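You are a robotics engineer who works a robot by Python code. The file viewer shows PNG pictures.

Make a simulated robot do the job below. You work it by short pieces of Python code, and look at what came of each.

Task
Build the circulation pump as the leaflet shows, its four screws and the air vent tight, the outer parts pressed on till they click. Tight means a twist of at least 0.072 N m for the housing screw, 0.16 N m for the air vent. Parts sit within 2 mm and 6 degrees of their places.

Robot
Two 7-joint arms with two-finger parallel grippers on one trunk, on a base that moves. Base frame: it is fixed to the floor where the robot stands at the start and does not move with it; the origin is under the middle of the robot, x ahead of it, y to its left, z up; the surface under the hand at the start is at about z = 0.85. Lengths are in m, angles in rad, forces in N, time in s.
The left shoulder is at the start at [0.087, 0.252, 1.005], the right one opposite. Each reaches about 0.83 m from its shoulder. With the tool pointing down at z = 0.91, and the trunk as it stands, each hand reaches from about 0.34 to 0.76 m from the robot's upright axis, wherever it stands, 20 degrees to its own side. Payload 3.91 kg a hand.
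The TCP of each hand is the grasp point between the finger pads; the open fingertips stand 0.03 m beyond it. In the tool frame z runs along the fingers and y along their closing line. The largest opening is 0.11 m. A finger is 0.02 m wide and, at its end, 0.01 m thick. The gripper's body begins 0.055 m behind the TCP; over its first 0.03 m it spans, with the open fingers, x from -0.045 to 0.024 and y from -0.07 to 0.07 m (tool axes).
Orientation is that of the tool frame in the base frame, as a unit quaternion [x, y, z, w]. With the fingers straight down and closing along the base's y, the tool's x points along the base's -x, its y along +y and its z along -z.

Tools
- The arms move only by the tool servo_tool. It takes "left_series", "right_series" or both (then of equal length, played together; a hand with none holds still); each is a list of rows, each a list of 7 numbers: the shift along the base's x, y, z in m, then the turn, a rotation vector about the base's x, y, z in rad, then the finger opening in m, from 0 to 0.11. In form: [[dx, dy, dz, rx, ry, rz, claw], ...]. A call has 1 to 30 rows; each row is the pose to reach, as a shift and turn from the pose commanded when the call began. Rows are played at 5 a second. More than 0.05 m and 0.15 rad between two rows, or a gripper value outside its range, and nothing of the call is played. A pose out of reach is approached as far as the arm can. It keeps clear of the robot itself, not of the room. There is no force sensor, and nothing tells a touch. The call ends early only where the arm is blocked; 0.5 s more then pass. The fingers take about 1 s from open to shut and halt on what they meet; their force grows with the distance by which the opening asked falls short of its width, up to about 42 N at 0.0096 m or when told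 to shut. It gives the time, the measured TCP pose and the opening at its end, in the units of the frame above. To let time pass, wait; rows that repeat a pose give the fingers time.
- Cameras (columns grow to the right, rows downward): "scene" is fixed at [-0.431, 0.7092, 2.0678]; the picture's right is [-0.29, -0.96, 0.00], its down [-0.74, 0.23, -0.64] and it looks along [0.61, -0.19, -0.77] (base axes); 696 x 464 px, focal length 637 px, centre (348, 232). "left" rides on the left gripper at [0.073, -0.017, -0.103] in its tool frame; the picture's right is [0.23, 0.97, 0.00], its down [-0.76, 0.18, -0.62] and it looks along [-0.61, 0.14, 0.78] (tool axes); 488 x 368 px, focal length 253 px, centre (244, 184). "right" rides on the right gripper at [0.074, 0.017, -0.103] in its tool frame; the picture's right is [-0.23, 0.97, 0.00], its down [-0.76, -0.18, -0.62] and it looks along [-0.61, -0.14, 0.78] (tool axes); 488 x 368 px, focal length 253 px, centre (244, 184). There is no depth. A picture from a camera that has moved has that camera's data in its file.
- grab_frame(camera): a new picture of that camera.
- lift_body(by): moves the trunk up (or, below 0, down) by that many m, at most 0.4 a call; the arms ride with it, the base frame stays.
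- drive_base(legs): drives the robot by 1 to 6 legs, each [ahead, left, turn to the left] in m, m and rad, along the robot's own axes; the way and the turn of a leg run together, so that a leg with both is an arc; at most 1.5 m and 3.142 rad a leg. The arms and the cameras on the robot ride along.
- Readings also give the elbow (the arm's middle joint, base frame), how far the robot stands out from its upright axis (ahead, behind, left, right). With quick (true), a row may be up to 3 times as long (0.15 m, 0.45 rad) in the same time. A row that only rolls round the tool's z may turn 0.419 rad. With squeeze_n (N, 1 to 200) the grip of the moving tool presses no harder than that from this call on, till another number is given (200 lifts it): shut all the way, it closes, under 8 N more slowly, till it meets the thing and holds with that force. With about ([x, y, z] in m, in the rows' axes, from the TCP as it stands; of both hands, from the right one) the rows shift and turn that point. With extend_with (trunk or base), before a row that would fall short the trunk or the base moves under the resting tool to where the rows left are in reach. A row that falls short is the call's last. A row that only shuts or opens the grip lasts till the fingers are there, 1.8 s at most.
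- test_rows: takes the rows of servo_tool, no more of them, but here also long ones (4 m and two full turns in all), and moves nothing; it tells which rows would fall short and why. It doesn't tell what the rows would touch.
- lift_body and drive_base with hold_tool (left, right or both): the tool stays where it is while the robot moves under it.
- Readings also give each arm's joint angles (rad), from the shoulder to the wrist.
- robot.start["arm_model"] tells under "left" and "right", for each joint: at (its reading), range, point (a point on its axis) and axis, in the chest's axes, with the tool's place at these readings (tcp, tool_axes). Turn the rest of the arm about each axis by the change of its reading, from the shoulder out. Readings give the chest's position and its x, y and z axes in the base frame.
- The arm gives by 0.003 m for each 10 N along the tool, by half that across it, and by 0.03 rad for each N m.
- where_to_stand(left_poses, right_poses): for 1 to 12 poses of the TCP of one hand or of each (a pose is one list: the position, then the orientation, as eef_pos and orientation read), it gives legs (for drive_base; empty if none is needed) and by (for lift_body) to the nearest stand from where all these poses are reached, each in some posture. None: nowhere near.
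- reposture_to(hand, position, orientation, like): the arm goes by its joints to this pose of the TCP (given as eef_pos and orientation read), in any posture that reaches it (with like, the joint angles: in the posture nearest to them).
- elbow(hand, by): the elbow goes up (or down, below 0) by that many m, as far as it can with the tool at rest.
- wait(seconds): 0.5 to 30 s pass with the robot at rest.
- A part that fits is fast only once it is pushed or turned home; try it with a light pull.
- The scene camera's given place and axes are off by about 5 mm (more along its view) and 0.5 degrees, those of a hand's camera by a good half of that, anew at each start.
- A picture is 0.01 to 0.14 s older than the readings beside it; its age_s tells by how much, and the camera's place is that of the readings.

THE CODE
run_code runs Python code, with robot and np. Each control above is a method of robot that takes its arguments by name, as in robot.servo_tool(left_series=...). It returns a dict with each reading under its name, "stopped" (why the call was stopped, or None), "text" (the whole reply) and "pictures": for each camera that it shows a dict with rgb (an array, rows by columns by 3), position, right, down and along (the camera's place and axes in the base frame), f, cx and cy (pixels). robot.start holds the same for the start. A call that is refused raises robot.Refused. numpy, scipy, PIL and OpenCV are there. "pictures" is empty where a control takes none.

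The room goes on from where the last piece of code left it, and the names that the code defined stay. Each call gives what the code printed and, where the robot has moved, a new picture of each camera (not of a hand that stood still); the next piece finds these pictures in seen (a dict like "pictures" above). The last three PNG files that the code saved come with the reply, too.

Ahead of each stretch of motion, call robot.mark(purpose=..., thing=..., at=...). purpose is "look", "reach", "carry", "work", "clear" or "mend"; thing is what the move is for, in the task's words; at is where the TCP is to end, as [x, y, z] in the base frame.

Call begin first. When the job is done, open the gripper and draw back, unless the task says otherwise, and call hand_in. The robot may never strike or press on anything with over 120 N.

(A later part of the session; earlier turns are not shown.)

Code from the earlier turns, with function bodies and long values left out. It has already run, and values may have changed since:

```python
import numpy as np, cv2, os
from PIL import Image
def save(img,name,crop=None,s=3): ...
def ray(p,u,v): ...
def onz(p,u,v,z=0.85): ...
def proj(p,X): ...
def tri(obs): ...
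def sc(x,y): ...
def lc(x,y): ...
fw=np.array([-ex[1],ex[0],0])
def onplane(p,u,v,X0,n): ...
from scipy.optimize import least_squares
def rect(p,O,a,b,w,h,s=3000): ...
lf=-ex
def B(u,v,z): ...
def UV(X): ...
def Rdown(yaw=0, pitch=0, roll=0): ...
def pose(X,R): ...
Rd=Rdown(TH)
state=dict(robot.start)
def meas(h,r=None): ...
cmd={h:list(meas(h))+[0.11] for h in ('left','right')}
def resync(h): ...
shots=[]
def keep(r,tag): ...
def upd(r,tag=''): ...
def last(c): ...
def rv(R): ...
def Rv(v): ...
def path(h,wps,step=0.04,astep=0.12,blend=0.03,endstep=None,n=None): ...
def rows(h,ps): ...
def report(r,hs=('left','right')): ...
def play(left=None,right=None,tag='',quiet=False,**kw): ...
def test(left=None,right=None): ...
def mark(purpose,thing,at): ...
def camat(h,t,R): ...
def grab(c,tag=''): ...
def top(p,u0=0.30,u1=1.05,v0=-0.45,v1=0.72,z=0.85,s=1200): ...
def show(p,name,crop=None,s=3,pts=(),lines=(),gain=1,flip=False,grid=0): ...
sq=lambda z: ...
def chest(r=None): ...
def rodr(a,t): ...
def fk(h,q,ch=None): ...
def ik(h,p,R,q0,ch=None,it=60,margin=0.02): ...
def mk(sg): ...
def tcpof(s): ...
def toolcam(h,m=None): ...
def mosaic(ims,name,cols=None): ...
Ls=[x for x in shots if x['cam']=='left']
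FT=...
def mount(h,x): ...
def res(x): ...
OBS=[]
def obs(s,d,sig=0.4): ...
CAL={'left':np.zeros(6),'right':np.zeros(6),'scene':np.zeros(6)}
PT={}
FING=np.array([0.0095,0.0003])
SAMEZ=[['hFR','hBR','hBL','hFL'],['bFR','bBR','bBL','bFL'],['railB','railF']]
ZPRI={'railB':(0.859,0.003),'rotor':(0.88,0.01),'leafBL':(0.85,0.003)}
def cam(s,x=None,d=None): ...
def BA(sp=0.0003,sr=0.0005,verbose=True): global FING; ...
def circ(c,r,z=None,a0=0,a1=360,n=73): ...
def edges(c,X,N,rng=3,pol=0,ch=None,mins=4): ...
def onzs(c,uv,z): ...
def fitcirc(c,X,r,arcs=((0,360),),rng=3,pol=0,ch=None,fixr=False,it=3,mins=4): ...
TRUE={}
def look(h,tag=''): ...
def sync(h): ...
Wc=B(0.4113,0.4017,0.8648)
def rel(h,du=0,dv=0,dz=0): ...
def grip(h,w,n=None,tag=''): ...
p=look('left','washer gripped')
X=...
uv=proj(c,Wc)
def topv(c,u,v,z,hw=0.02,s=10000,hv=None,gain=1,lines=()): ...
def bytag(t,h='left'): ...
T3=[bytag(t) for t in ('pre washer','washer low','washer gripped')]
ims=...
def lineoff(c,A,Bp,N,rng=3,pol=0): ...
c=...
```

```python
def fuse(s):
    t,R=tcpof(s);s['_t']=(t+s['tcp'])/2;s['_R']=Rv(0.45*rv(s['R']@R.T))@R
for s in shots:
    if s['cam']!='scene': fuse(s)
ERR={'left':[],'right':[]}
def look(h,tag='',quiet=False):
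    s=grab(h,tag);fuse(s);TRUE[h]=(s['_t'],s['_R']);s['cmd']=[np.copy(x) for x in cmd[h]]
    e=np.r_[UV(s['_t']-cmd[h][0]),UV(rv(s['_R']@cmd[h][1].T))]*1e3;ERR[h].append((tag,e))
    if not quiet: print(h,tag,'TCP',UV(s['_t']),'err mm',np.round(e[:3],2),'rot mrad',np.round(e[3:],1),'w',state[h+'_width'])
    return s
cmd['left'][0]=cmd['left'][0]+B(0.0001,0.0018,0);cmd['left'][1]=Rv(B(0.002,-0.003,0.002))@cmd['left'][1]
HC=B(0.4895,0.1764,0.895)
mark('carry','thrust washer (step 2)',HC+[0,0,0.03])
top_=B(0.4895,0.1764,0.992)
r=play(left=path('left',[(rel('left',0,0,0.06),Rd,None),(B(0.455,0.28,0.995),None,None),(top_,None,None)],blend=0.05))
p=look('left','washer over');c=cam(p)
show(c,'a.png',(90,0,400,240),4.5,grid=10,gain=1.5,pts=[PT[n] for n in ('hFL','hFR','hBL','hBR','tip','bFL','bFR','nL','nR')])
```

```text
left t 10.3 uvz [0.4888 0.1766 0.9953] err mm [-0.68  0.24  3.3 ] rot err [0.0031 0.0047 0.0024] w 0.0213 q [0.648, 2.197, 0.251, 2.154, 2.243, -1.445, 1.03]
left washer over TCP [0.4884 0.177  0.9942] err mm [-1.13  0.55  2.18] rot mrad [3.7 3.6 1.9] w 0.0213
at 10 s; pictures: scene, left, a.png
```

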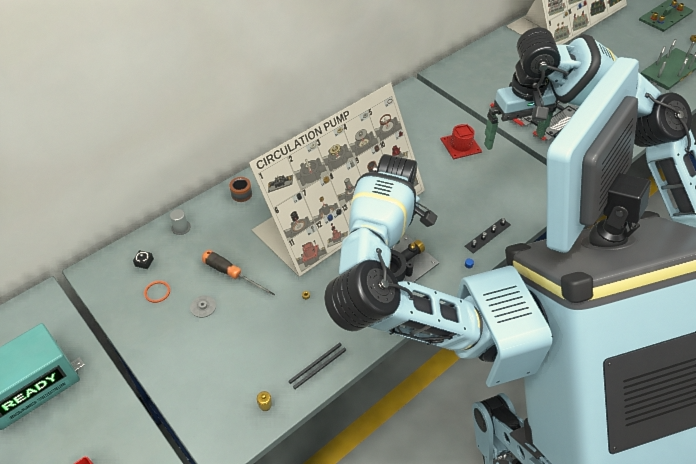

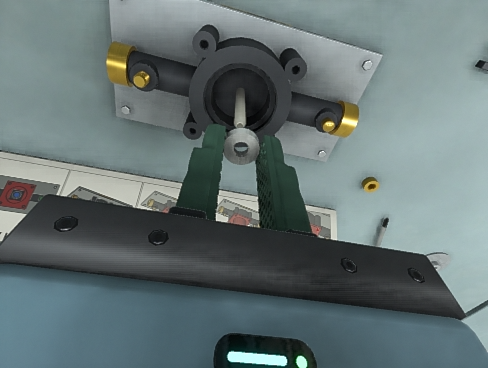

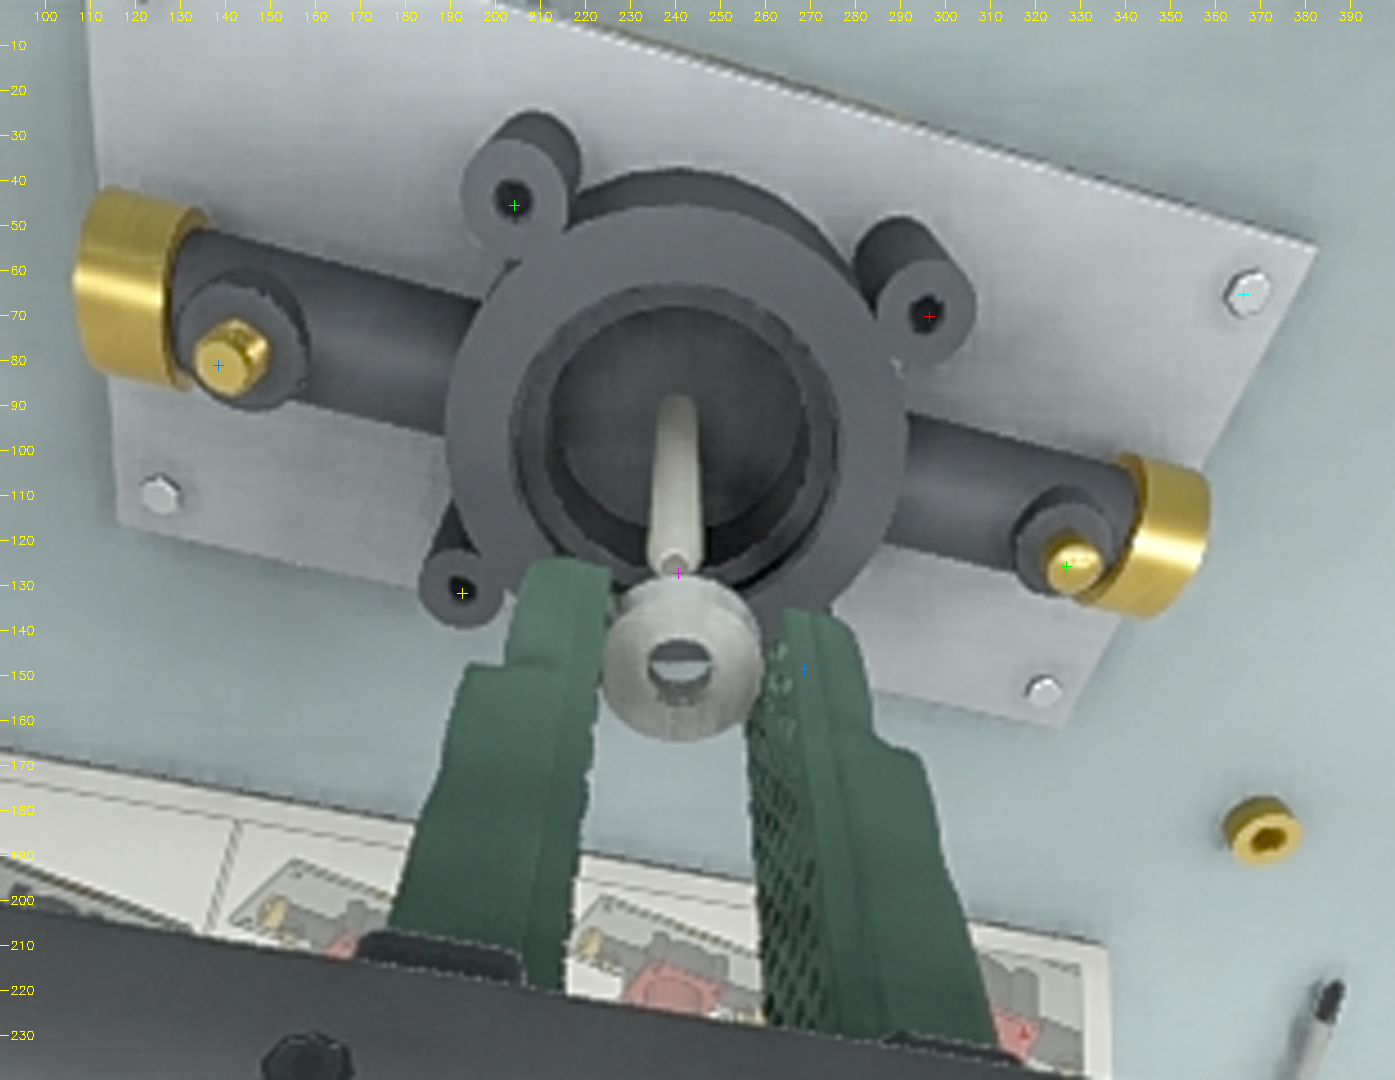

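```python
def refine(s,n,r,guess=None,pol=0,arcs=((0,360),),rng=2,sig=0.15,add=True,z=None):
    c=cam(s,None,s.get('_d'));z=PT[n][2] if z is None else z
    X=PT[n] if guess is None else onz(c,*guess,z)
    X,r0,e,E=fitcirc(c,X,r,arcs,rng,pol);uv=proj(c,X)
    if add:
        OBS[:]=[o for o in OBS if not(o[0] is s and o[1]==n)];OBS.append((s,n,uv[0],uv[1],sig))
    print(n,uv,'r',round(r0*1e3,2),'e',round(e,2),len(E));return X,r0
for n,g in dict(hFR=(203.9,44.3),hFL=(295.9,69.5),hBR=(192.6,130.5)).items(): refine(p,n,0.0027,g,pol=1)
obs(p,dict(bFL=(367.9,65.4),bBL=(321.9,153.4),bBR=(125.3,110.3),tip=(240.0,126.0,0.5),nR=(138.7,81.2),nL=(329.6,127.0),bush=(371.9,186.2),drvtip=(386.7,218.3,0.6)),0.35)
for n,g in dict(hFR=(113.8,7.6),hBR=(135.8,60.9),hBL=(178.6,52.4)).items(): refine(Ls[0],n,0.0027,g,pol=1,rng=1.2,sig=0.2)
s4,s5=T3[1],T3[2]
for s,d in ((T3[0],(.4443,.2798,.4204,.5192,.4047,.5195)),(s4,(.4455,.2784,.4205,.5180,.4048,.5183)),(s5,(.4438,.2800,.4189,.5198,.4032,.5200))):
    t,R=tcpof(s);s0=dict(s);s0['_t'],s0['_R']=t,R;c0=cam(s0)
    OBS[:]=[o for o in OBS if not(o[0] is s and o[1] in('bFL','railB','railF'))]
    obs(s,dict(bFL=proj(c0,B(d[0],d[1],.8572)),railB=proj(c0,B(d[2],d[3],.8595)),railF=proj(c0,B(d[4],d[5],.8595))),0.3)
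FT['left']+=[(1,1,.0213,263.0,135.0,.7),(-1,1,.0213,226.0,126.2,.7)]
def struct(Q):
    r=[]
    h=[Q[n] for n in ('hFL','hFR','hBR','hBL')];b=[Q[n] for n in ('bFL','bFR','bBR','bBL')]
    C=np.mean(h,0);a=(h[0]+h[3]-h[1]-h[2])/4;a[2]=0;f=np.array([a[1],-a[0],0]);an=a/np.linalg.norm(a);fn=f/np.linalg.norm(f)
    for X,(i,j) in zip(h,((-1,1),(-1,-1),(1,-1),(1,1))): r+=list((X-C-i*f-j*a)[:2]/5e-5)
    bu=(b[2]+b[3]-b[0]-b[1])@fn/4;bv=(b[0]+b[3]-b[1]-b[2])@an/4
    for X,(i,j) in zip(b,((-1,1),(-1,-1),(1,-1),(1,1))): r+=list((X-C-i*bu*fn-j*bv*an)[:2]/1e-4)
    r+=list((Q['tip']-C)[:2]/5e-5)+[(Q['nL']-C)@fn/1e-4,(Q['nR']-C)@fn/1e-4]
    return np.array(r)
def BA(sp=0.0006,sr=0.0013,verbose=True):
    global FING
    names=sorted({o[1] for o in OBS});sh=[]
    for o in OBS:
        if not any(o[0] is s for s in sh): sh.append(o[0])
    for n in names:
        if n not in PT:
            oo=[(cam(s),u,v) for s,m,u,v,_ in OBS if m==n]
            PT[n]=tri(oo)[0] if len(oo)>1 else onz(*oo[0],ZPRI.get(n,(0.88,))[0])
    G=[[(names.index(n),u,v,sg) for s2,n,u,v,sg in OBS if s2 is s] for s in sh]
    G=[(np.array([g[0] for g in gg]),np.array([g[1:3] for g in gg]),np.array([g[3] for g in gg])) for gg in G]
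    def un(x): return dict(left=x[:6],right=x[6:12],scene=x[12:18]),x[18:20],x[20:20+3*len(names)].reshape(-1,3),x[20+3*len(names):].reshape(-1,6)
    def res(x):
        C,F,X,D=un(x*1e-3);r=[]
        for s,(i,uv,sg),d in zip(sh,G,D): r.append(((proj(cam(s,C[s['cam']],d),X[i])-uv)/sg[:,None]).ravel())
        for h in FT:
            tc=toolcam(h,mount(h,C[h]))
            for sy,sx,w,u,v,wt in FT[h]: r.append((proj(tc,[sx*F[0],sy*(w/2+F[1]),0.03])-[u,v])*wt/0.4)
            r+=[C[h][:3]/0.003,C[h][3:]/0.005]
        r+=[C['scene'][:3]/0.007,C['scene'][3:]/0.009,[(F[0]-0.0095)/0.001,F[1]/0.0005],(D[:,:3]/sp).ravel(),(D[:,3:]/sr).ravel()]
        for g in SAMEZ:
            z=X[[names.index(n) for n in g if n in names],2];r.append((z-z.mean())/0.0001)
        for n,(z,sg) in ZPRI.items():
            if n in names: r.append([(X[names.index(n),2]-z)/sg])
        r.append(struct(dict(zip(names,X))))
        return np.concatenate(r)
    x=np.r_[CAL['left'],CAL['right'],CAL['scene'],FING,np.concatenate([PT[n] for n in names]),np.concatenate([s.get('_d',np.zeros(6)) for s in sh])]*1e3
    for it in range(5):
        r0=res(x);J=np.stack([(res(x+e*1e-3)-r0)*1e3 for e in np.eye(len(x))],1)
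        w=1/(1+(r0/3)**2) if it>1 else np.ones(len(r0))
        Hh=J.T@(J*w[:,None])+1e-6*np.eye(len(x));x=x-np.linalg.solve(Hh,J.T@(w*r0))
    r0=res(x);C,F,X,D=un(x*1e-3);CAL.update(C);FING=F
    sd=un(np.sqrt(np.diag(np.linalg.inv(Hh))))
    for n,Xi in zip(names,X): PT[n]=Xi.copy()
    for s,d in zip(sh,D): s['_d']=d
    if verbose:
        for h in CAL: print(h,np.round(CAL[h]*1e3,2),'+-',np.round(sd[0][h],2))
        print('finger',F*1e3,'chi2',(r0**2).sum(),len(r0)-len(x))
        for n,Xi,e in zip(names,X,sd[2]): print(n,UV(Xi),np.round(e,1))
        for s,(i,uv,sg),d in zip(sh,G,D):
            e=proj(cam(s,None,d),X[i])-uv;k=np.argmax(np.abs(e).max(1)/sg);print(s['cam'],s['tag'],'rms',np.round(np.sqrt((e**2).mean()),2),'worst',names[i[k]],np.round(e[k],2),np.round(d*1e3,2))
BA()
def camd(s): return cam(s,None,s.get('_d'))
c=camd(p);HC=np.mean([PT[n] for n in ('hFL','hFR','hBR','hBL')],0);print(UV(HC))
def fitrz(c,C,r,z,arcs,rng=3,pol=0,fixr=False,mins=2):
    for k in range(3):
        X=np.r_[C[:2],z];E=np.concatenate([edges(c,circ(X,r,None,a,b,30),(circ(X,r,None,a,b,30)-X)/r,rng if k==0 else 1.5,pol,None,mins) for a,b in arcs])
        f=least_squares(lambda x:(np.linalg.norm(onzs(c,E,x[1])[:,:2]-C[:2],axis=1)-(r if fixr else x[0]))*1e3,[r,z],loss='cauchy',f_scale=0.2,x_scale=1e-3);z=f.x[1];r=r if fixr else f.x[0]
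    print('r',round(r*1e3,2),'z',round(z,4),'e',round(np.median(np.abs(f.fun)),2),len(E));return r,z
L_=[]
for r,z,arcs in ((.041,.896,((50,70),(110,125),(150,210),(235,250),(285,300))),(.029,.896,((60,300),)),(.0235,.891,((-20,20),(60,300))),(.0235,.875,((15,70),(-70,-15))),(.029,.891,((15,50),(-50,-15)))):
    r,z=fitrz(c,HC,r,z,arcs,fixr=len(arcs)==2 and arcs[0][0]==15);L_.append(circ(HC,r,z))
show(c,'a.png',(175,20,310,175),8,grid=10,gain=1.6,lines=L_)
```

```text
hFR [204.0892  44.3759] r 2.93 e 0.12 72
hFL [295.8671  70.0424] r 2.95 e 0.08 72
hBR [192.9025 131.127 ] r 2.62 e 0.09 72
hFR [113.9563   7.5606] r 2.55 e 0.09 72
hBR [135.8542  61.1119] r 2.61 e 0.06 72
hBL [178.6554  52.6165] r 2.12 e 0.13 72
left [ 1.45  1.02  0.42  0.24 -1.4  -3.09] +- [0.48 0.34 0.64 1.74 2.07 2.  ]
right [-0. -0.  0. -0.  0.  0.] +- [3. 3. 3. 5. 5. 5.]
scene [-3.53  3.53  2.18 -3.78  0.59 -1.04] +- [4.14 4.67 4.67 3.08 3.65 2.39]
finger [9.5401 0.4129] chi2 65.42297487088882 107
bBL [0.5376 0.2795 0.8581] [0.7 0.5 0.9]
bBR [0.5354 0.0716 0.8581] [0.9 0.7 0.9]
bFL [0.4442 0.2805 0.8581] [0.6 0.4 0.9]
bFR [0.4419 0.0727 0.8581] [0.8 0.6 0.9]
bush [0.5677 0.3591 0.8567] [0.8 0.8 1.2]
disc [0.7    0.5525 0.8571] [1.7 1.6 2.7]
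drvtip [0.6164 0.4127 0.8536] [1.  1.2 1.6]
hBL [0.525  0.2106 0.8931] [0.7 0.5 0.9]
hBR [0.5243 0.1409 0.8931] [0.8 0.6 0.9]
hFL [0.4553 0.2114 0.8932] [0.6 0.5 0.9]
hFR [0.4545 0.1416 0.8931] [0.7 0.5 0.9]
leafBL [0.6207 0.3353 0.8507] [1.8 1.3 2.6]
nL [0.4906 0.2543 0.8981] [0.6 0.5 0.9]
nR [0.4889 0.0977 0.8993] [0.8 0.7 1.2]
oring [0.8022 0.61   0.8501] [2.3 1.9 3. ]
railB [0.4201 0.5195 0.8593] [0.6 0.9 1. ]
railF [0.4044 0.5198 0.8593] [0.5 0.8 1. ]
rotor [0.3763 0.267  0.88  ] [ 5.7  2.8 10. ]
tip [0.4898 0.1761 0.936 ] [0.7 0.5 1.1]
washer [0.4111 0.402  0.8656] [0.8 0.6 1.7]
left start rms 0.23 worst tip [-0.59  0.11] [-0.27 -0.46  0.01 -0.47  0.43 -0.05]
scene start rms 0.24 worst bFR [ 0.12 -0.67] [-0.  0. -0. -0.  0. -0.]
left pre washer rms 0.49 worst nL [-0.55  1.51] [ 0.3   0.02 -0.04 -1.   -0.8   1.12]
left washer low rms 0.07 worst railF [0.04 0.11] [-0.89  0.32  0.25  0.79  0.47 -0.28]
left washer over rms 0.21 worst hBR [-0.38  0.03] [ 0.11 -0.06 -0.3   0.8  -0.01 -0.05]
left washer gripped rms 0.04 worst railB [-0.08  0.02] [ 0.7   0.14  0.03  0.08 -0.03 -0.28]
[0.4898 0.1761 0.8931]
r 41.8 z 0.8933 e 0.15 144
r 30.37 z 0.893 e 0.1 29
r 24.89 z 0.8862 e 0.16 57
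r 23.5 z 0.8704 e 0.14 59
r 29.0 z 0.8925 e 0.22 42
at 10 s; pictures: a.png
```

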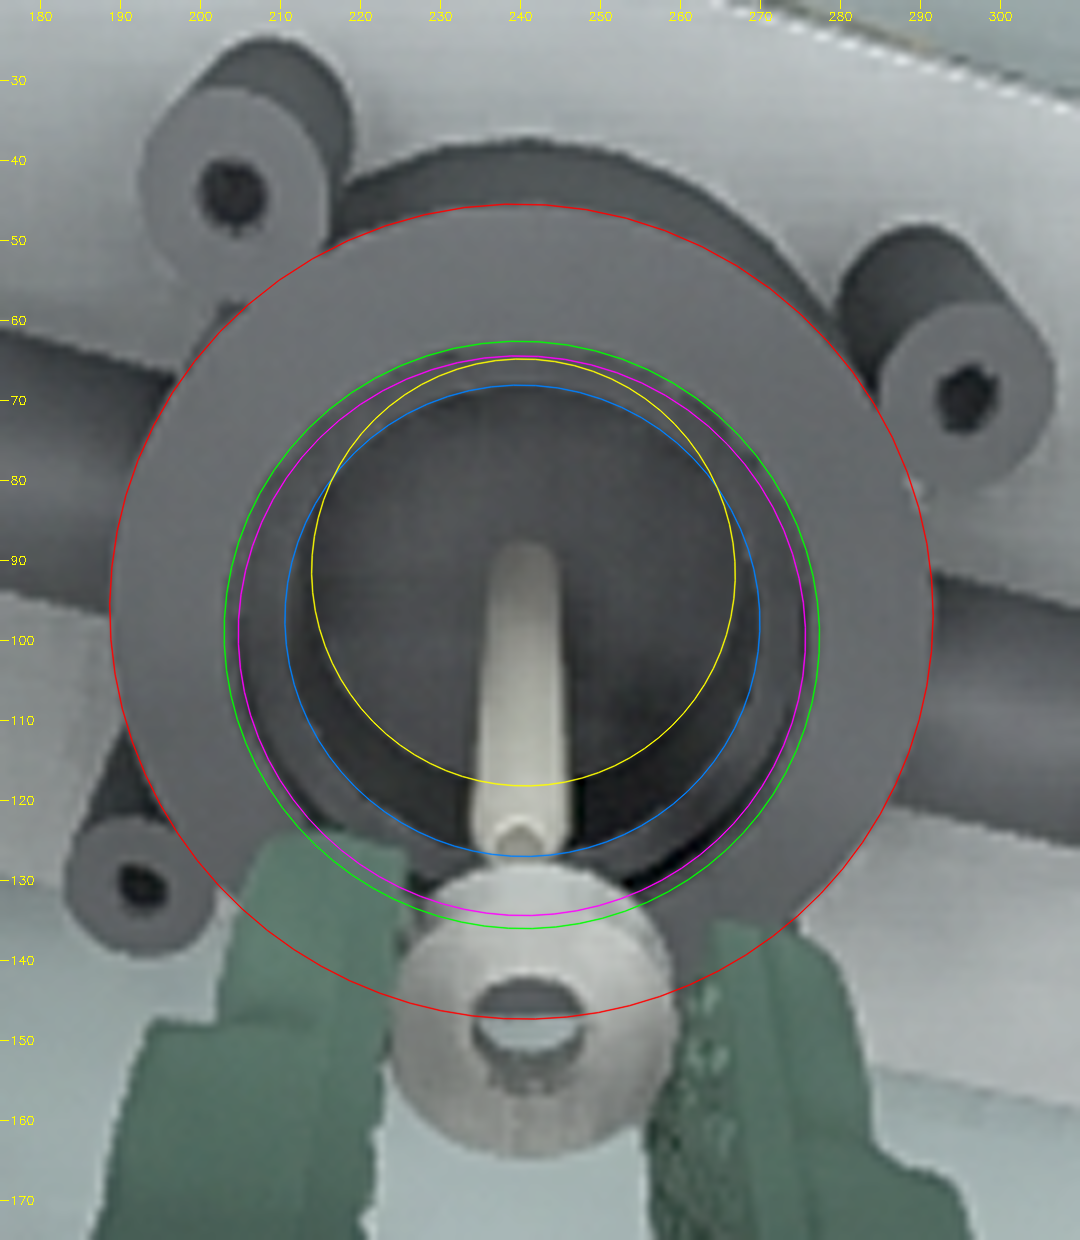

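```python
def tcpd(s):
    d=s.get('_d',np.zeros(6));return s['_t']+d[:3],Rv(d[3:])@s['_R']
t5,R5=tcpd(s5);zt=t5[2]-0.8654;print('washer top below TCP',zt)
t,R=tcpd(p);print(UV(t),UV(rv(R@Rd.T)))
for rr,arcs in ((0.011,((-50,50),)),(0.0049,((100,260),(-60,60)))):
    X,r0,e,E=fitcirc(c,t+R@[0,0,zt],rr,arcs,fixr=rr>0.01);print(UV(X),r0,e,len(E),'off',UV(X-HC)[:2]*1e3,'tool',R.T@(X-t))
# shaft radius
for z in (0.90,0.92,0.93):
    for sg in (1,-1):
        Xs=np.linspace(np.r_[HC[:2],z-0.003],np.r_[HC[:2],z+0.003],8)+lf*sg*0.0042
        E=edges(c,Xs,np.tile(lf*sg,(8,1)),2,-1);o=c['position']
        print(z,sg,np.round(np.median([np.cross(ray(c,*e)[1][:2]/np.linalg.norm(ray(c,*e)[1][:2]),(HC-o)[:2]) for e in E])*1e3,2))
```

```text
washer top below TCP 0.02492403707911095
[0.4884 0.1769 0.9939] [0.0045 0.0033 0.0019]
[0.4884 0.1769 0.969 ] 0.011 0.06384691226265019 19 off [-1.3966  0.7761] tool [ 0.     -0.0001  0.0249]
[0.4887 0.1769 0.969 ] 0.0050085342702890405 0.06915594208294853 48 off [-1.0403  0.7788] tool [-0.0004 -0.0001  0.0249]
0.9 1 -3.93
0.9 -1 4.07
0.92 1 -4.23
0.92 -1 3.83
0.93 1 -4.23
0.93 -1 4.17
at 10 s; pictures: none, as the robot has not moved
```

```python
tc=toolcam('left',mount('left',CAL['left']));Xx=np.array([1.,0,0])
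for uv in ((205,122.2),(191,119),(186,123),(179.3,140),(178,143),(167.5,143),(160,162),(141,200),(283.3,139),(294,141),(299,145),(305.5,166),(316.5,172.5),(341,237)):
    X=onplane(tc,*uv,Xx*0.0095,Xx);print(uv,np.round([abs(X[1])-0.0226,X[2]],4)*1e3)
```

```text
(205, 122.2) [ 0.6 29.9]
(191, 119) [ 8.4 30.1]
(186, 123) [10.1 24.1]
(179.3, 140) [10.   5.5]
(178, 143) [10.   2.6]
(167.5, 143) [14.5  0.7]
(160, 162) [ 13.9 -14.9]
(141, 200) [ 14.3 -38.4]
(283.3, 139) [ 0.5 30.1]
(294, 141) [ 7.2 30.5]
(299, 145) [ 9.7 26.8]
(305.5, 166) [9.4 5.1]
(316.5, 172.5) [14.5  1.1]
(341, 237) [ 14.5 -40.4]
at 10 s; pictures: none, as the robot has not moved
```

```python
Rc=Rv(-B(0.003,0.002,0))@cmd['left'][1]
ps=path('left',[(rel('left',0.0012,-0.0008,-0.014),Rc,None),(rel('left',0.0012,-0.0008,-0.045),None,None)],step=0.008,blend=0.005,endstep=0.005)
r=play(left=ps)
p=look('left','washer on');c=cam(p)
show(c,'a.png',(150,60,330,220),7,grid=10,gain=1.6,lines=[circ(HC,.0418),circ(HC,.0041,.936)])
```

```text
left t 12.3 uvz [0.4895 0.1772 0.9544] err mm [-1.19  1.61  7.4 ] rot err [-0.0004  0.0046  0.0005] w 0.0203 q [0.592, 2.164, 0.204, 2.215, 2.15, -1.349, 1.066]
left washer on TCP [0.4898 0.1762 0.9533] err mm [-0.89  0.61  6.35] rot mrad [ 1.9  3.7 -0.4] w 0.0203
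at 12 s; pictures: scene, left, a.png
```

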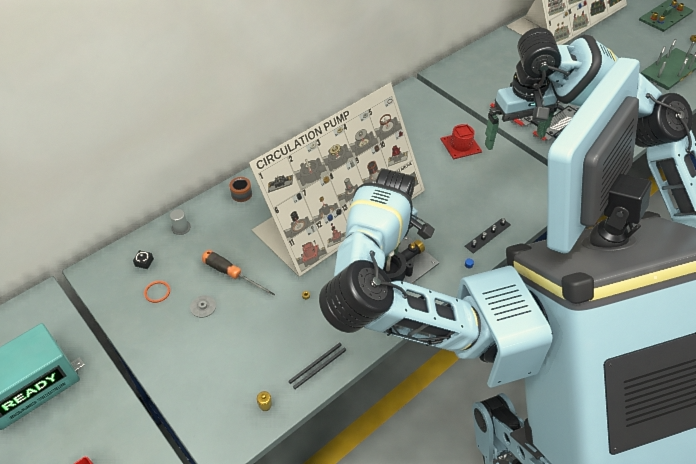

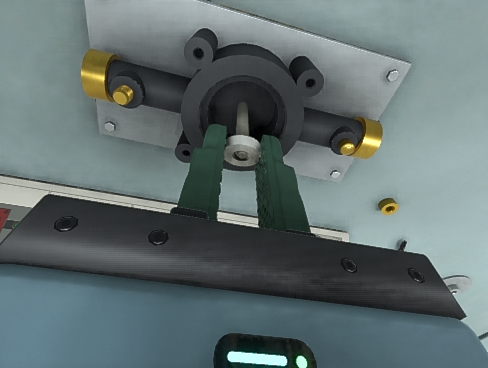

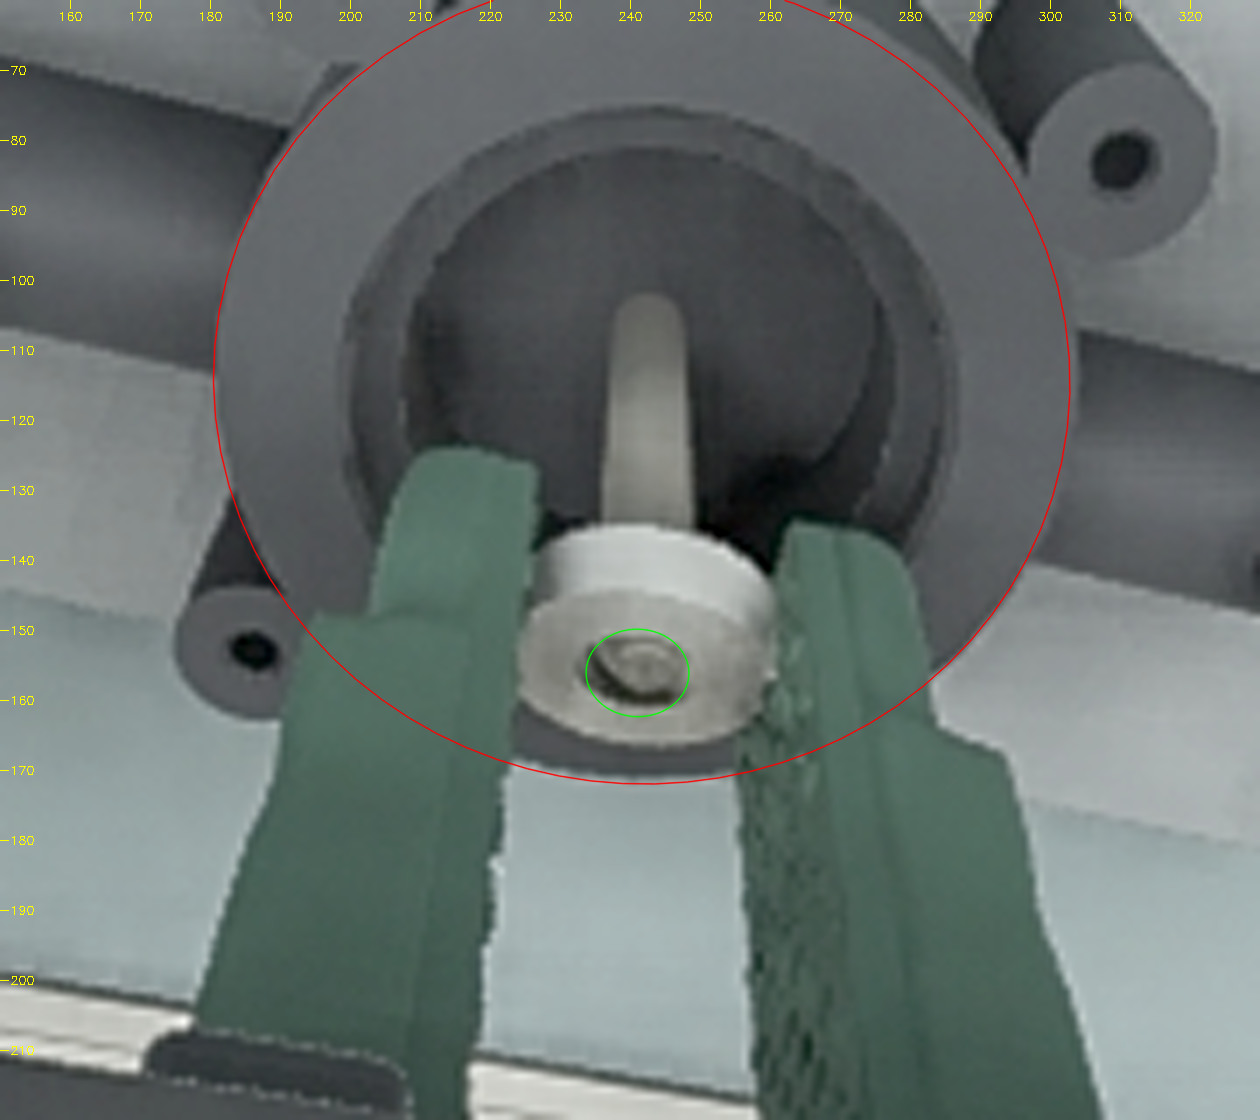

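```python
po=bytag('washer over');c=camd(po)
a_=(PT['hFL']+PT['hBL']-PT['hFR']-PT['hBR']);a_[2]=0;HL=a_/np.linalg.norm(a_);HF=np.array([HL[1],-HL[0],0]);HYAW=np.arctan2(HF[1],HF[0]);print(np.degrees(HYAW),np.linalg.norm(a_)/4)
ZT=HC[2]
def Hs(a,b,z): return np.r_[(HC+HF*a+HL*b)[:2],z]
def HU(X): X=np.asarray(X);return np.array([(X-HC)@HF,(X-HC)@HL,X[2]])
for n,arc in (('hFR',(130,320)),('hFL',(40,230)),('hBR',(230,400))):
    X,r0,e,E=fitcirc(c,PT[n],0.0082,(arc,),2);print(n,HU(X),r0,e)
for z in (0.8505,0.855,0.856):
    print(z,'far',lineoff(c,Hs(.0585,.07,z),Hs(.0585,.11,z),HF)-HC@HF,lineoff(c,Hs(.0585,-.07,z),Hs(.0585,-.11,z),HF)-HC@HF,'near',lineoff(c,Hs(-.0585,.0,z),Hs(-.0585,.11,z),-HF,pol=1)+HC@HF,'left',lineoff(c,Hs(-.055,.116,z),Hs(-.01,.116,z),HL)-HC@HL,'right',lineoff(c,Hs(-.04,-.116,z),Hs(-.02,-.116,z),-HL)+HC@HL)
c3=camd(T3[0])
for z in (0.8505,0.855,0.856):
    print(z,'near',lineoff(c3,Hs(-.0585,.07,z),Hs(-.0585,.11,z),-HF,pol=1)+HC@HF,'left',lineoff(c3,Hs(-.055,.116,z),Hs(.04,.116,z),HL,pol=1)-HC@HL)
for n in ('bFL','bBR','nL','nR'): print(n,HU(PT[n]))
mosaic([topv(c,.49,.176,.855,0.07,5000,hv=0.13,gain=1.2),topv(cam(p),.49,.176,.855,0.07,5000,hv=0.13,gain=1.2)],'a.png',1)
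```

```text
23.35057314365162 0.034896440293271554
hFR [-0.0349 -0.0349  0.8931] 0.008470380116035596 0.04239201786647266
hFL [-0.0348  0.0348  0.8932] 0.008485277443981044 0.0715272911881535
hBR [ 0.0351 -0.0349  0.8931] 0.008391175911388786 0.08630885699909258
0.8505 far 0.059871746166884066 0.060337594004081896 near 0.058067513642891644 left 0.1165278753443276 right 0.11596608263376988
0.855 far 0.05741256098234038 0.05783534197519835 near 0.058382285972459924 left 0.11410312795156338 right 0.11413610924374162
0.856 far 0.056900275041513515 0.057282060968649406 near 0.05845103242619365 left 0.11355786970993118 right 0.11377935637831436
0.8505 near 0.05828514991226996 left 0.1156323194562445
0.855 near 0.06040355514428941 left 0.1176788280577882
0.856 near 0.060810845615316855 left 0.11807465331992564
bFL [-0.0467  0.1039  0.8581]
bBR [ 0.0468 -0.1039  0.8581]
nL [0.     0.0782 0.8981]
nR [ 0.     -0.0784  0.8993]
at 12 s; pictures: a.png
```

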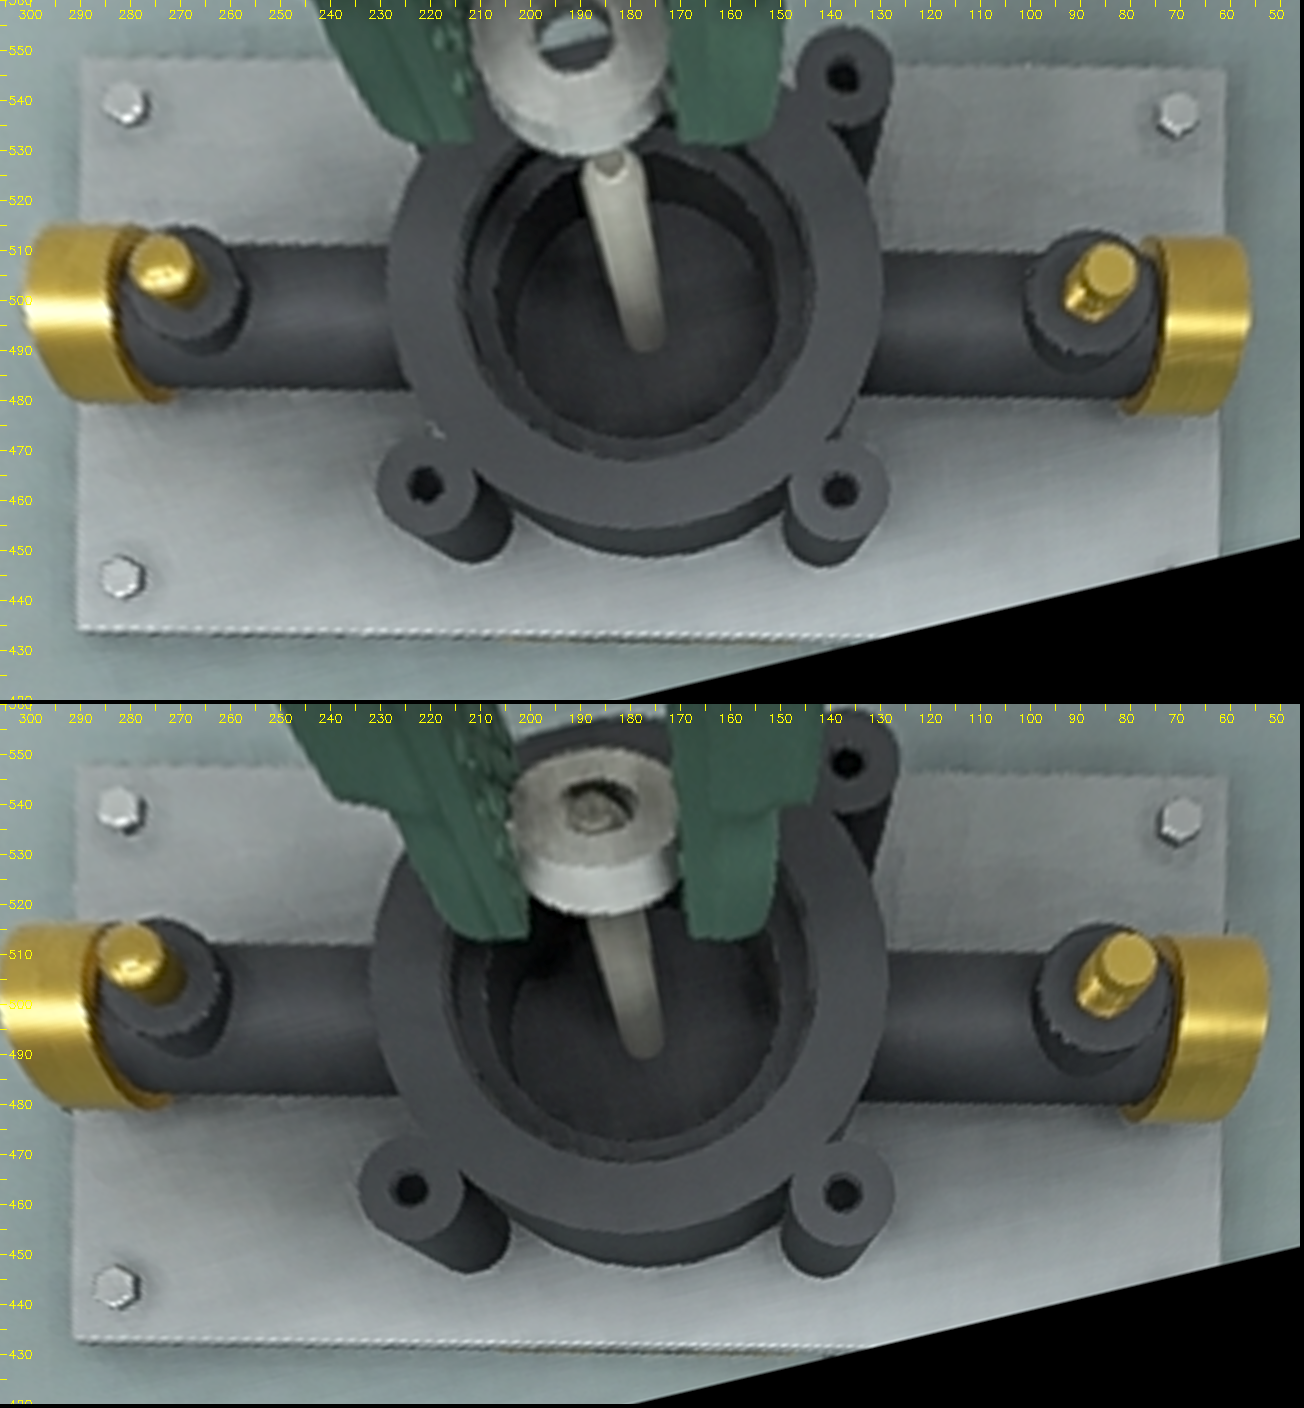

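```python
def gripmask(s,extra=()):
    h=s['cam'];tc=toolcam(h,mount(h,CAL[h]));M=np.zeros((368,488),np.uint8);w=s['w']/2
    for sg in (1,-1):
        for z0,z1,th in ((0.031,0.0,0.0105),(0.004,-0.05,0.015)):
            X=np.array([[x,sg*y,z] for x in (-.0105,.0105) for y in (w,w+th) for z in (z0,z1)])
            cv2.fillConvexPoly(M,cv2.convexHull(np.round(proj(tc,X)).astype(np.int32)),1)
    poly=np.array([[0,185],[45,190],[420,248],[488,300],[488,368],[0,368]])
    if h=='right': poly=np.c_[488-poly[:,0],poly[:,1]]
    cv2.fillPoly(M,[poly.astype(np.int32)],1)
    for X in extra: cv2.fillConvexPoly(M,cv2.convexHull(np.round(proj(camd(s),X)).astype(np.int32)),1)
    return cv2.dilate(M,np.ones((7,7),np.uint8))
def hcirc(a,b,z,r,a0=0,a1=360,n=None):
    C=Hs(a,b,z);X=circ(C,r,None,a0,a1,n or max(6,int(abs(a1-a0)/360*r*2*np.pi/0.002)));return X,(X-C)/r
def hline(a0,b0,a1,b1,z,N):
    n=int(np.hypot(a1-a0,b1-b0)/0.003)+2;return np.linspace(Hs(a0,b0,z),Hs(a1,b1,z),n),np.tile(N,(n,1))
STAGE={'top':True,'cb':True}
PA,PB,PZ=0.058,0.1147,0.854
def model(c):
    o=HU(c['position']);M=[];s=0.0349
    if STAGE['top']:
        for a0 in (0,90,180,270): M.append((*hcirc(0,0,ZT,.0418,a0-33,a0+33),0))
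        for i,j,a0 in ((1,1,45),(-1,1,135),(-1,-1,225),(1,-1,315)):
            M.append((*hcirc(i*s,j*s,ZT,.00845,a0-110,a0+110,16),0));M.append((*hcirc(i*s,j*s,ZT,.0028,0,345,12),1))
    if STAGE['cb']: M.append((*hcirc(0,0,ZT,.0304,60,300),1))
    for sg in (1,-1):
        out=o[0]*sg>PA;M.append((*hline(sg*PA,-PB+.003,sg*PA,PB-.003,0.850 if out else PZ,HF*sg),1 if out else 0))
        out=o[1]*sg>PB;M.append((*hline(-PA+.003,sg*PB,PA-.003,sg*PB,0.850 if out else PZ,HL*sg),1 if out else 0))
    return M+STAGE.get('extra',lambda c:[])(c)
def register(s,extra=(),M=None,sp=0.0007,sr=0.0015,viz=None,rngs=(3.5,2,1.3),quiet=False):
    d=np.zeros(6);s.pop('_d',None)
    for rng in rngs:
        s['_d']=d;c=camd(s);mask=gripmask(s,extra);XS=[];NS=[];ES=[]
        for X,N,pol in (M or model(c)):
            uv=proj(c,X);tg=np.gradient(uv,axis=0);tg/=np.linalg.norm(tg,axis=1)[:,None]+1e-12;n=np.c_[tg[:,1],-tg[:,0]]
            E=edges(c,X,N,rng,pol,None,3)
            for e in E:
                if not(0<e[0]<487 and 0<e[1]<367) or mask[int(e[1]),int(e[0])]: continue
                i=np.argmin(np.abs(((e-uv)*tg).sum(1))+0.1*np.linalg.norm(e-uv,axis=1));XS.append(X[i]);NS.append(n[i]);ES.append(e)
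        XS,NS,ES=map(np.array,(XS,NS,ES))
        f=lambda x:((proj(cam(s,None,x*1e-3),XS)-ES)*NS).sum(1)
        x=d*1e3;Pm=np.diag(np.r_[[1/(sp*1e3)**2]*3,[1/(sr*1e3)**2]*3])
        for it in range(8):
            r0=f(x);J=np.stack([(f(x+e*1e-3)-r0)*1e3 for e in np.eye(6)],1);w=1/(1+(r0/max(0.25,rng/2/(it+1)))**2)**2/0.5**2
            Hh=J.T@(J*w[:,None])+Pm;x=x-np.linalg.solve(Hh,J.T@(w*r0)+Pm@x)
        d=x*1e-3
    s['_d']=d;r0=f(x);t,R=tcpd(s)
    if not quiet: print('reg',s['tag'],'d',np.round(UV(x[:3]),2),np.round(UV(x[3:]),2),'sd',np.round(np.sqrt(np.diag(np.linalg.inv(Hh)))[:3],2),'inl',(np.abs(r0)<0.5).sum(),'/',len(r0),'med',round(np.median(np.abs(r0)),2),'TCP H',np.round(HU(t)*1e3,2),'tilt',np.round(UV(rv(R@Rd.T))*1e3,1))
    if viz:
        a=show(camd(s),None,(0,0,488,250),3,gain=1.5)
        for e,r in zip(ES,r0): cv2.circle(a,(int(e[0]*3),int(e[1]*3)),1,(0,255,0) if abs(r)<0.5 else (255,0,0),-1)
        Image.fromarray(a).save(viz)
    return t,R
register(po);t,R=register(p,viz='a.png')
c=camd(p)
def circ3(C,r,ax,a0=0,a1=360,n=60):
    ax=ax/np.linalg.norm(ax);a=np.cross(lf,ax);a/=np.linalg.norm(a);b=np.cross(ax,a);th=np.radians(np.linspace(a0,a1,n))
    N=np.cos(th)[:,None]*a+np.sin(th)[:,None]*b;return C+r*N,N
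def fitrings(c,C,ax,rings,free=(0,1,2,3,4),rngs=(3,2,1.5),prior=None,mask=None,mins=3):
    """rings: (dz,r,a0,a1,pol). x: du,dv,dz (mm), tilt u, tilt v (mrad*10)"""
    x=np.zeros(5);free=list(free)
    def geo(x): return C+B(*x[:3])*1e-3,ax+B(x[3],x[4],0)*1e-2
    for rng in rngs:
        data=[]
        for dz,r,a0,a1,pol in rings:
            Ci,a=geo(x);a=a/np.linalg.norm(a);X,N=circ3(Ci+a*dz,r,a,a0,a1,max(6,int(abs(a1-a0)/6)));E=edges(c,X,N,rng,pol,None,mins)
            if mask is not None and len(E): E=E[mask[np.clip(E[:,1].astype(int),0,367),np.clip(E[:,0].astype(int),0,487)]==0]
            data.append(E)
        def f(y):
            xx=x.copy();xx[free]=y;Ci,a=geo(xx);a=a/np.linalg.norm(a);out=[]
            for (dz,r,*_),E in zip(rings,data):
                if len(E)==0: continue
                d=c['along']+np.outer((E[:,0]-c['cx'])/c['f'],c['right'])+np.outer((E[:,1]-c['cy'])/c['f'],c['down'])
                Q=c['position']+d*(((Ci+a*dz-c['position'])@a)/(d@a))[:,None];out.append((np.linalg.norm(Q-Ci-a*dz,axis=1)-r)*1e3)
            return np.concatenate(out)
        r_=least_squares(f,x[free],loss='cauchy',f_scale=0.15);x[free]=r_.x
    Ci,a=geo(x);a=a/np.linalg.norm(a)
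    k=np.cumsum([0]+[len(E) for E in data])
    print('fit H',np.round(HU(Ci)*1e3,2),'tilt deg',np.round(np.degrees([a@fw,a@lf]),1),'res',[(len(E),round(float(np.median(r_.fun[i:j])),2),round(float(np.median(np.abs(r_.fun[i:j]))),2)) for E,i,j in zip(data,k,k[1:]) if j>i])
    return Ci,a,[circ3(Ci+a*dz,r,a,a0,a1)[0] for dz,r,a0,a1,_ in rings]
ax=B(0.35,0,1);C0=onz(c,242.5,155.3,0.9345)
rings=[(0,.011,-55,55,0),(0,.011,130,230,0),(-.006,.011,135,225,-1)]
C1,a1,L_=fitrings(c,C0,ax,rings)
show(c,'b.png',(210,115,280,185),14,grid=10,gain=1.3,lines=L_+[circ3(C1,.005,a1)[0],circ(HC,.0022,.936)])
show(camd(po),'c.png',(210,110,280,180),14,grid=10,gain=1.3)
```

```text
reg washer over d [ 0.1  -0.06 -0.32] [ 0.48 -0.1  -0.55] sd [0.13 0.12 0.14] inl 322 / 363 med 0.14 TCP H [ -1.29   0.77 993.86] tilt [4.2 3.5 1.4]
reg washer on d [ 1.29 -0.24 -0.92] [-0.17 -0.09  0.44] sd [0.08 0.07 0.1 ] inl 296 / 347 med 0.17 TCP H [  1.34  -0.12 952.43] tilt [-1.2  1.7 -0. ]
fit H [  0.96  -0.24 935.45] tilt deg [24.4  0. ] res [(18, -0.03, 0.07), (16, -0.01, 0.12), (15, 0.02, 0.06)]
at 12 s; pictures: a.png, b.png, c.png
```

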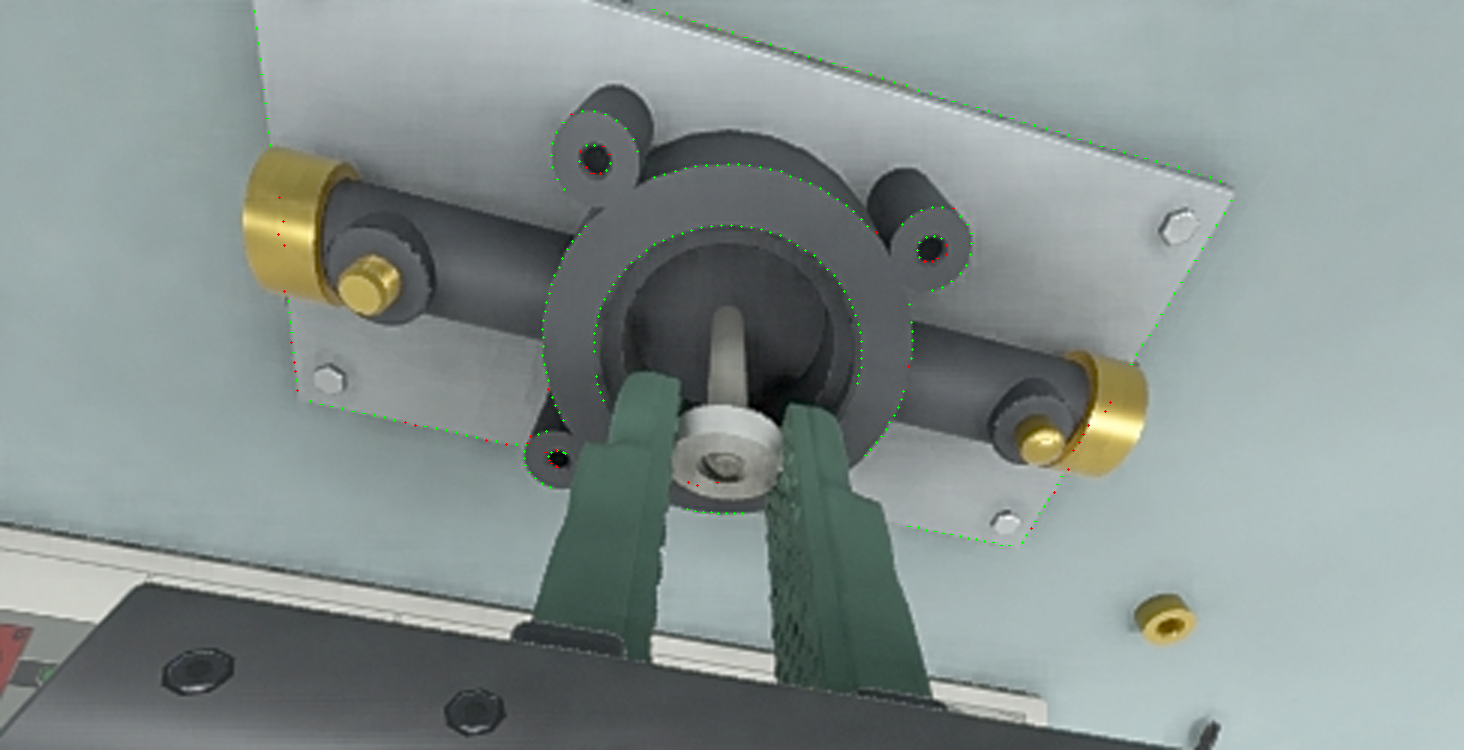

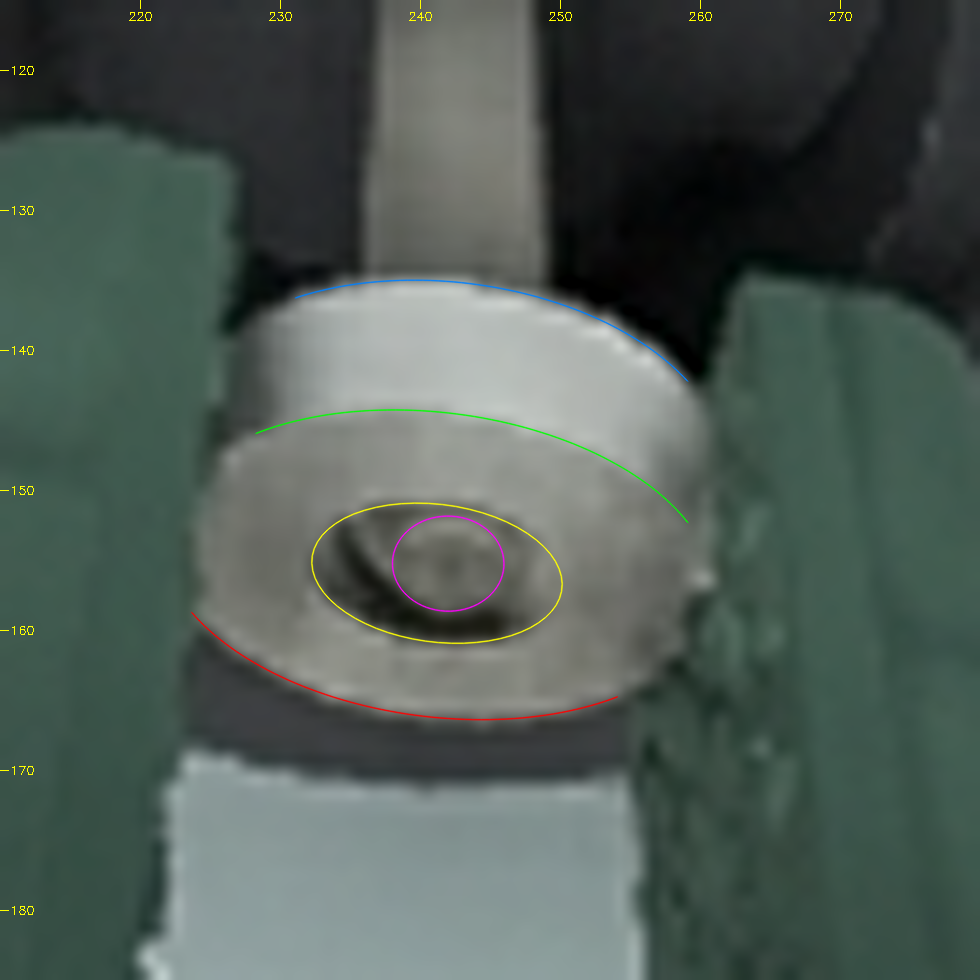

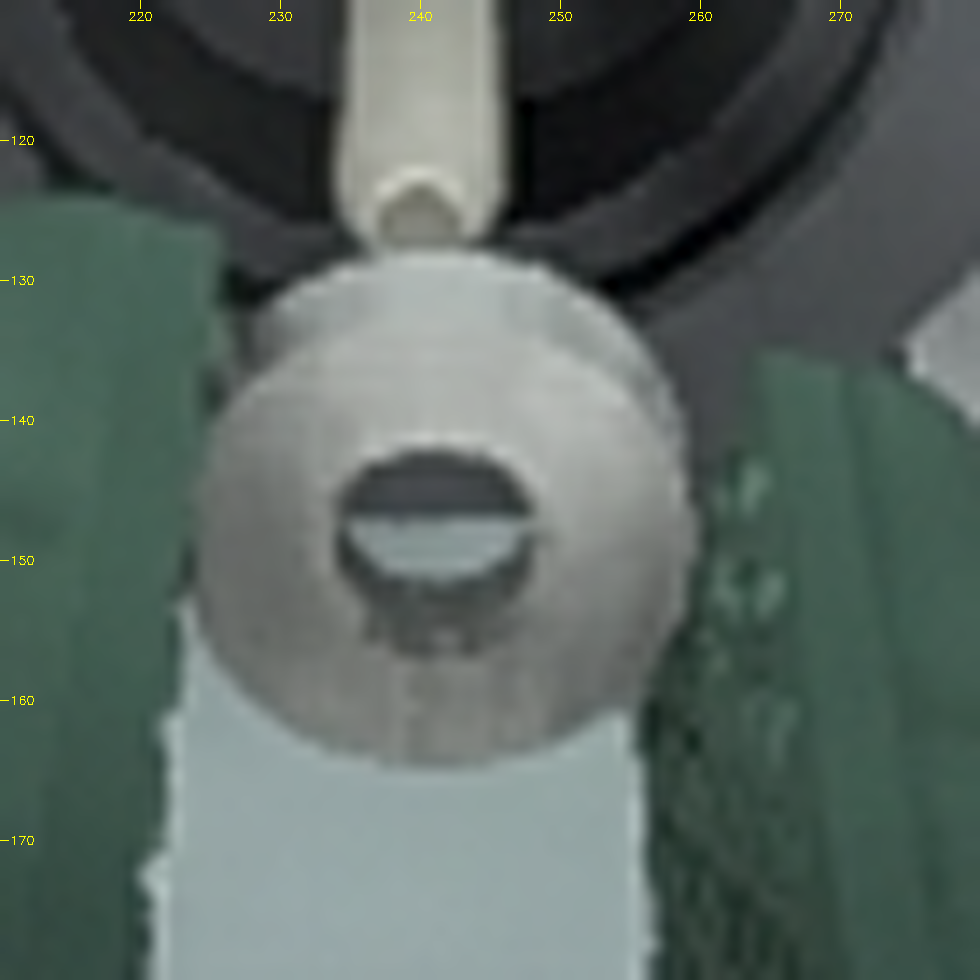

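```python
mark('mend','thrust washer (step 2)',HC+[0,0,0.012])
r=play(left=path('left',[(rel('left',-0.0013,0.0001,0.004),None,None)],n=2),squeeze_n=3)
p=look('left','washer unloaded');register(p);c=camd(p)
C1,a1,L_=fitrings(c,C1,a1,rings)
show(c,'b.png',(210,115,280,185),12,grid=10,gain=1.3,lines=L_+[circ3(C1,.005,a1)[0],circ(HC,.0022,.936)])
```

```text
left t 13.0 uvz [0.4915 0.1758 0.9502] err mm [ 2.1   0.08 -0.8 ] rot err [0.0023 0.0011 0.0005] w 0.0204 q [0.599, 2.161, 0.199, 2.227, 2.142, -1.342, 1.075]
left washer unloaded TCP [0.4902 0.1758 0.9502] err mm [ 0.82  0.06 -0.77] rot mrad [2.7 0.7 0.2] w 0.0204
reg washer unloaded d [ 0.61  0.14 -0.72] [-0.35  0.18  0.4 ] sd [0.08 0.07 0.1 ] inl 311 / 352 med 0.17 TCP H [  1.08  -0.2  949.51] tilt [-0.7 -1.2  0.6]
fit H [  0.3   -0.19 934.26] tilt deg [15.6  0.1] res [(18, -0.02, 0.12), (16, 0.01, 0.09), (15, 0.0, 0.06)]
at 13 s; pictures: scene, b.png
```

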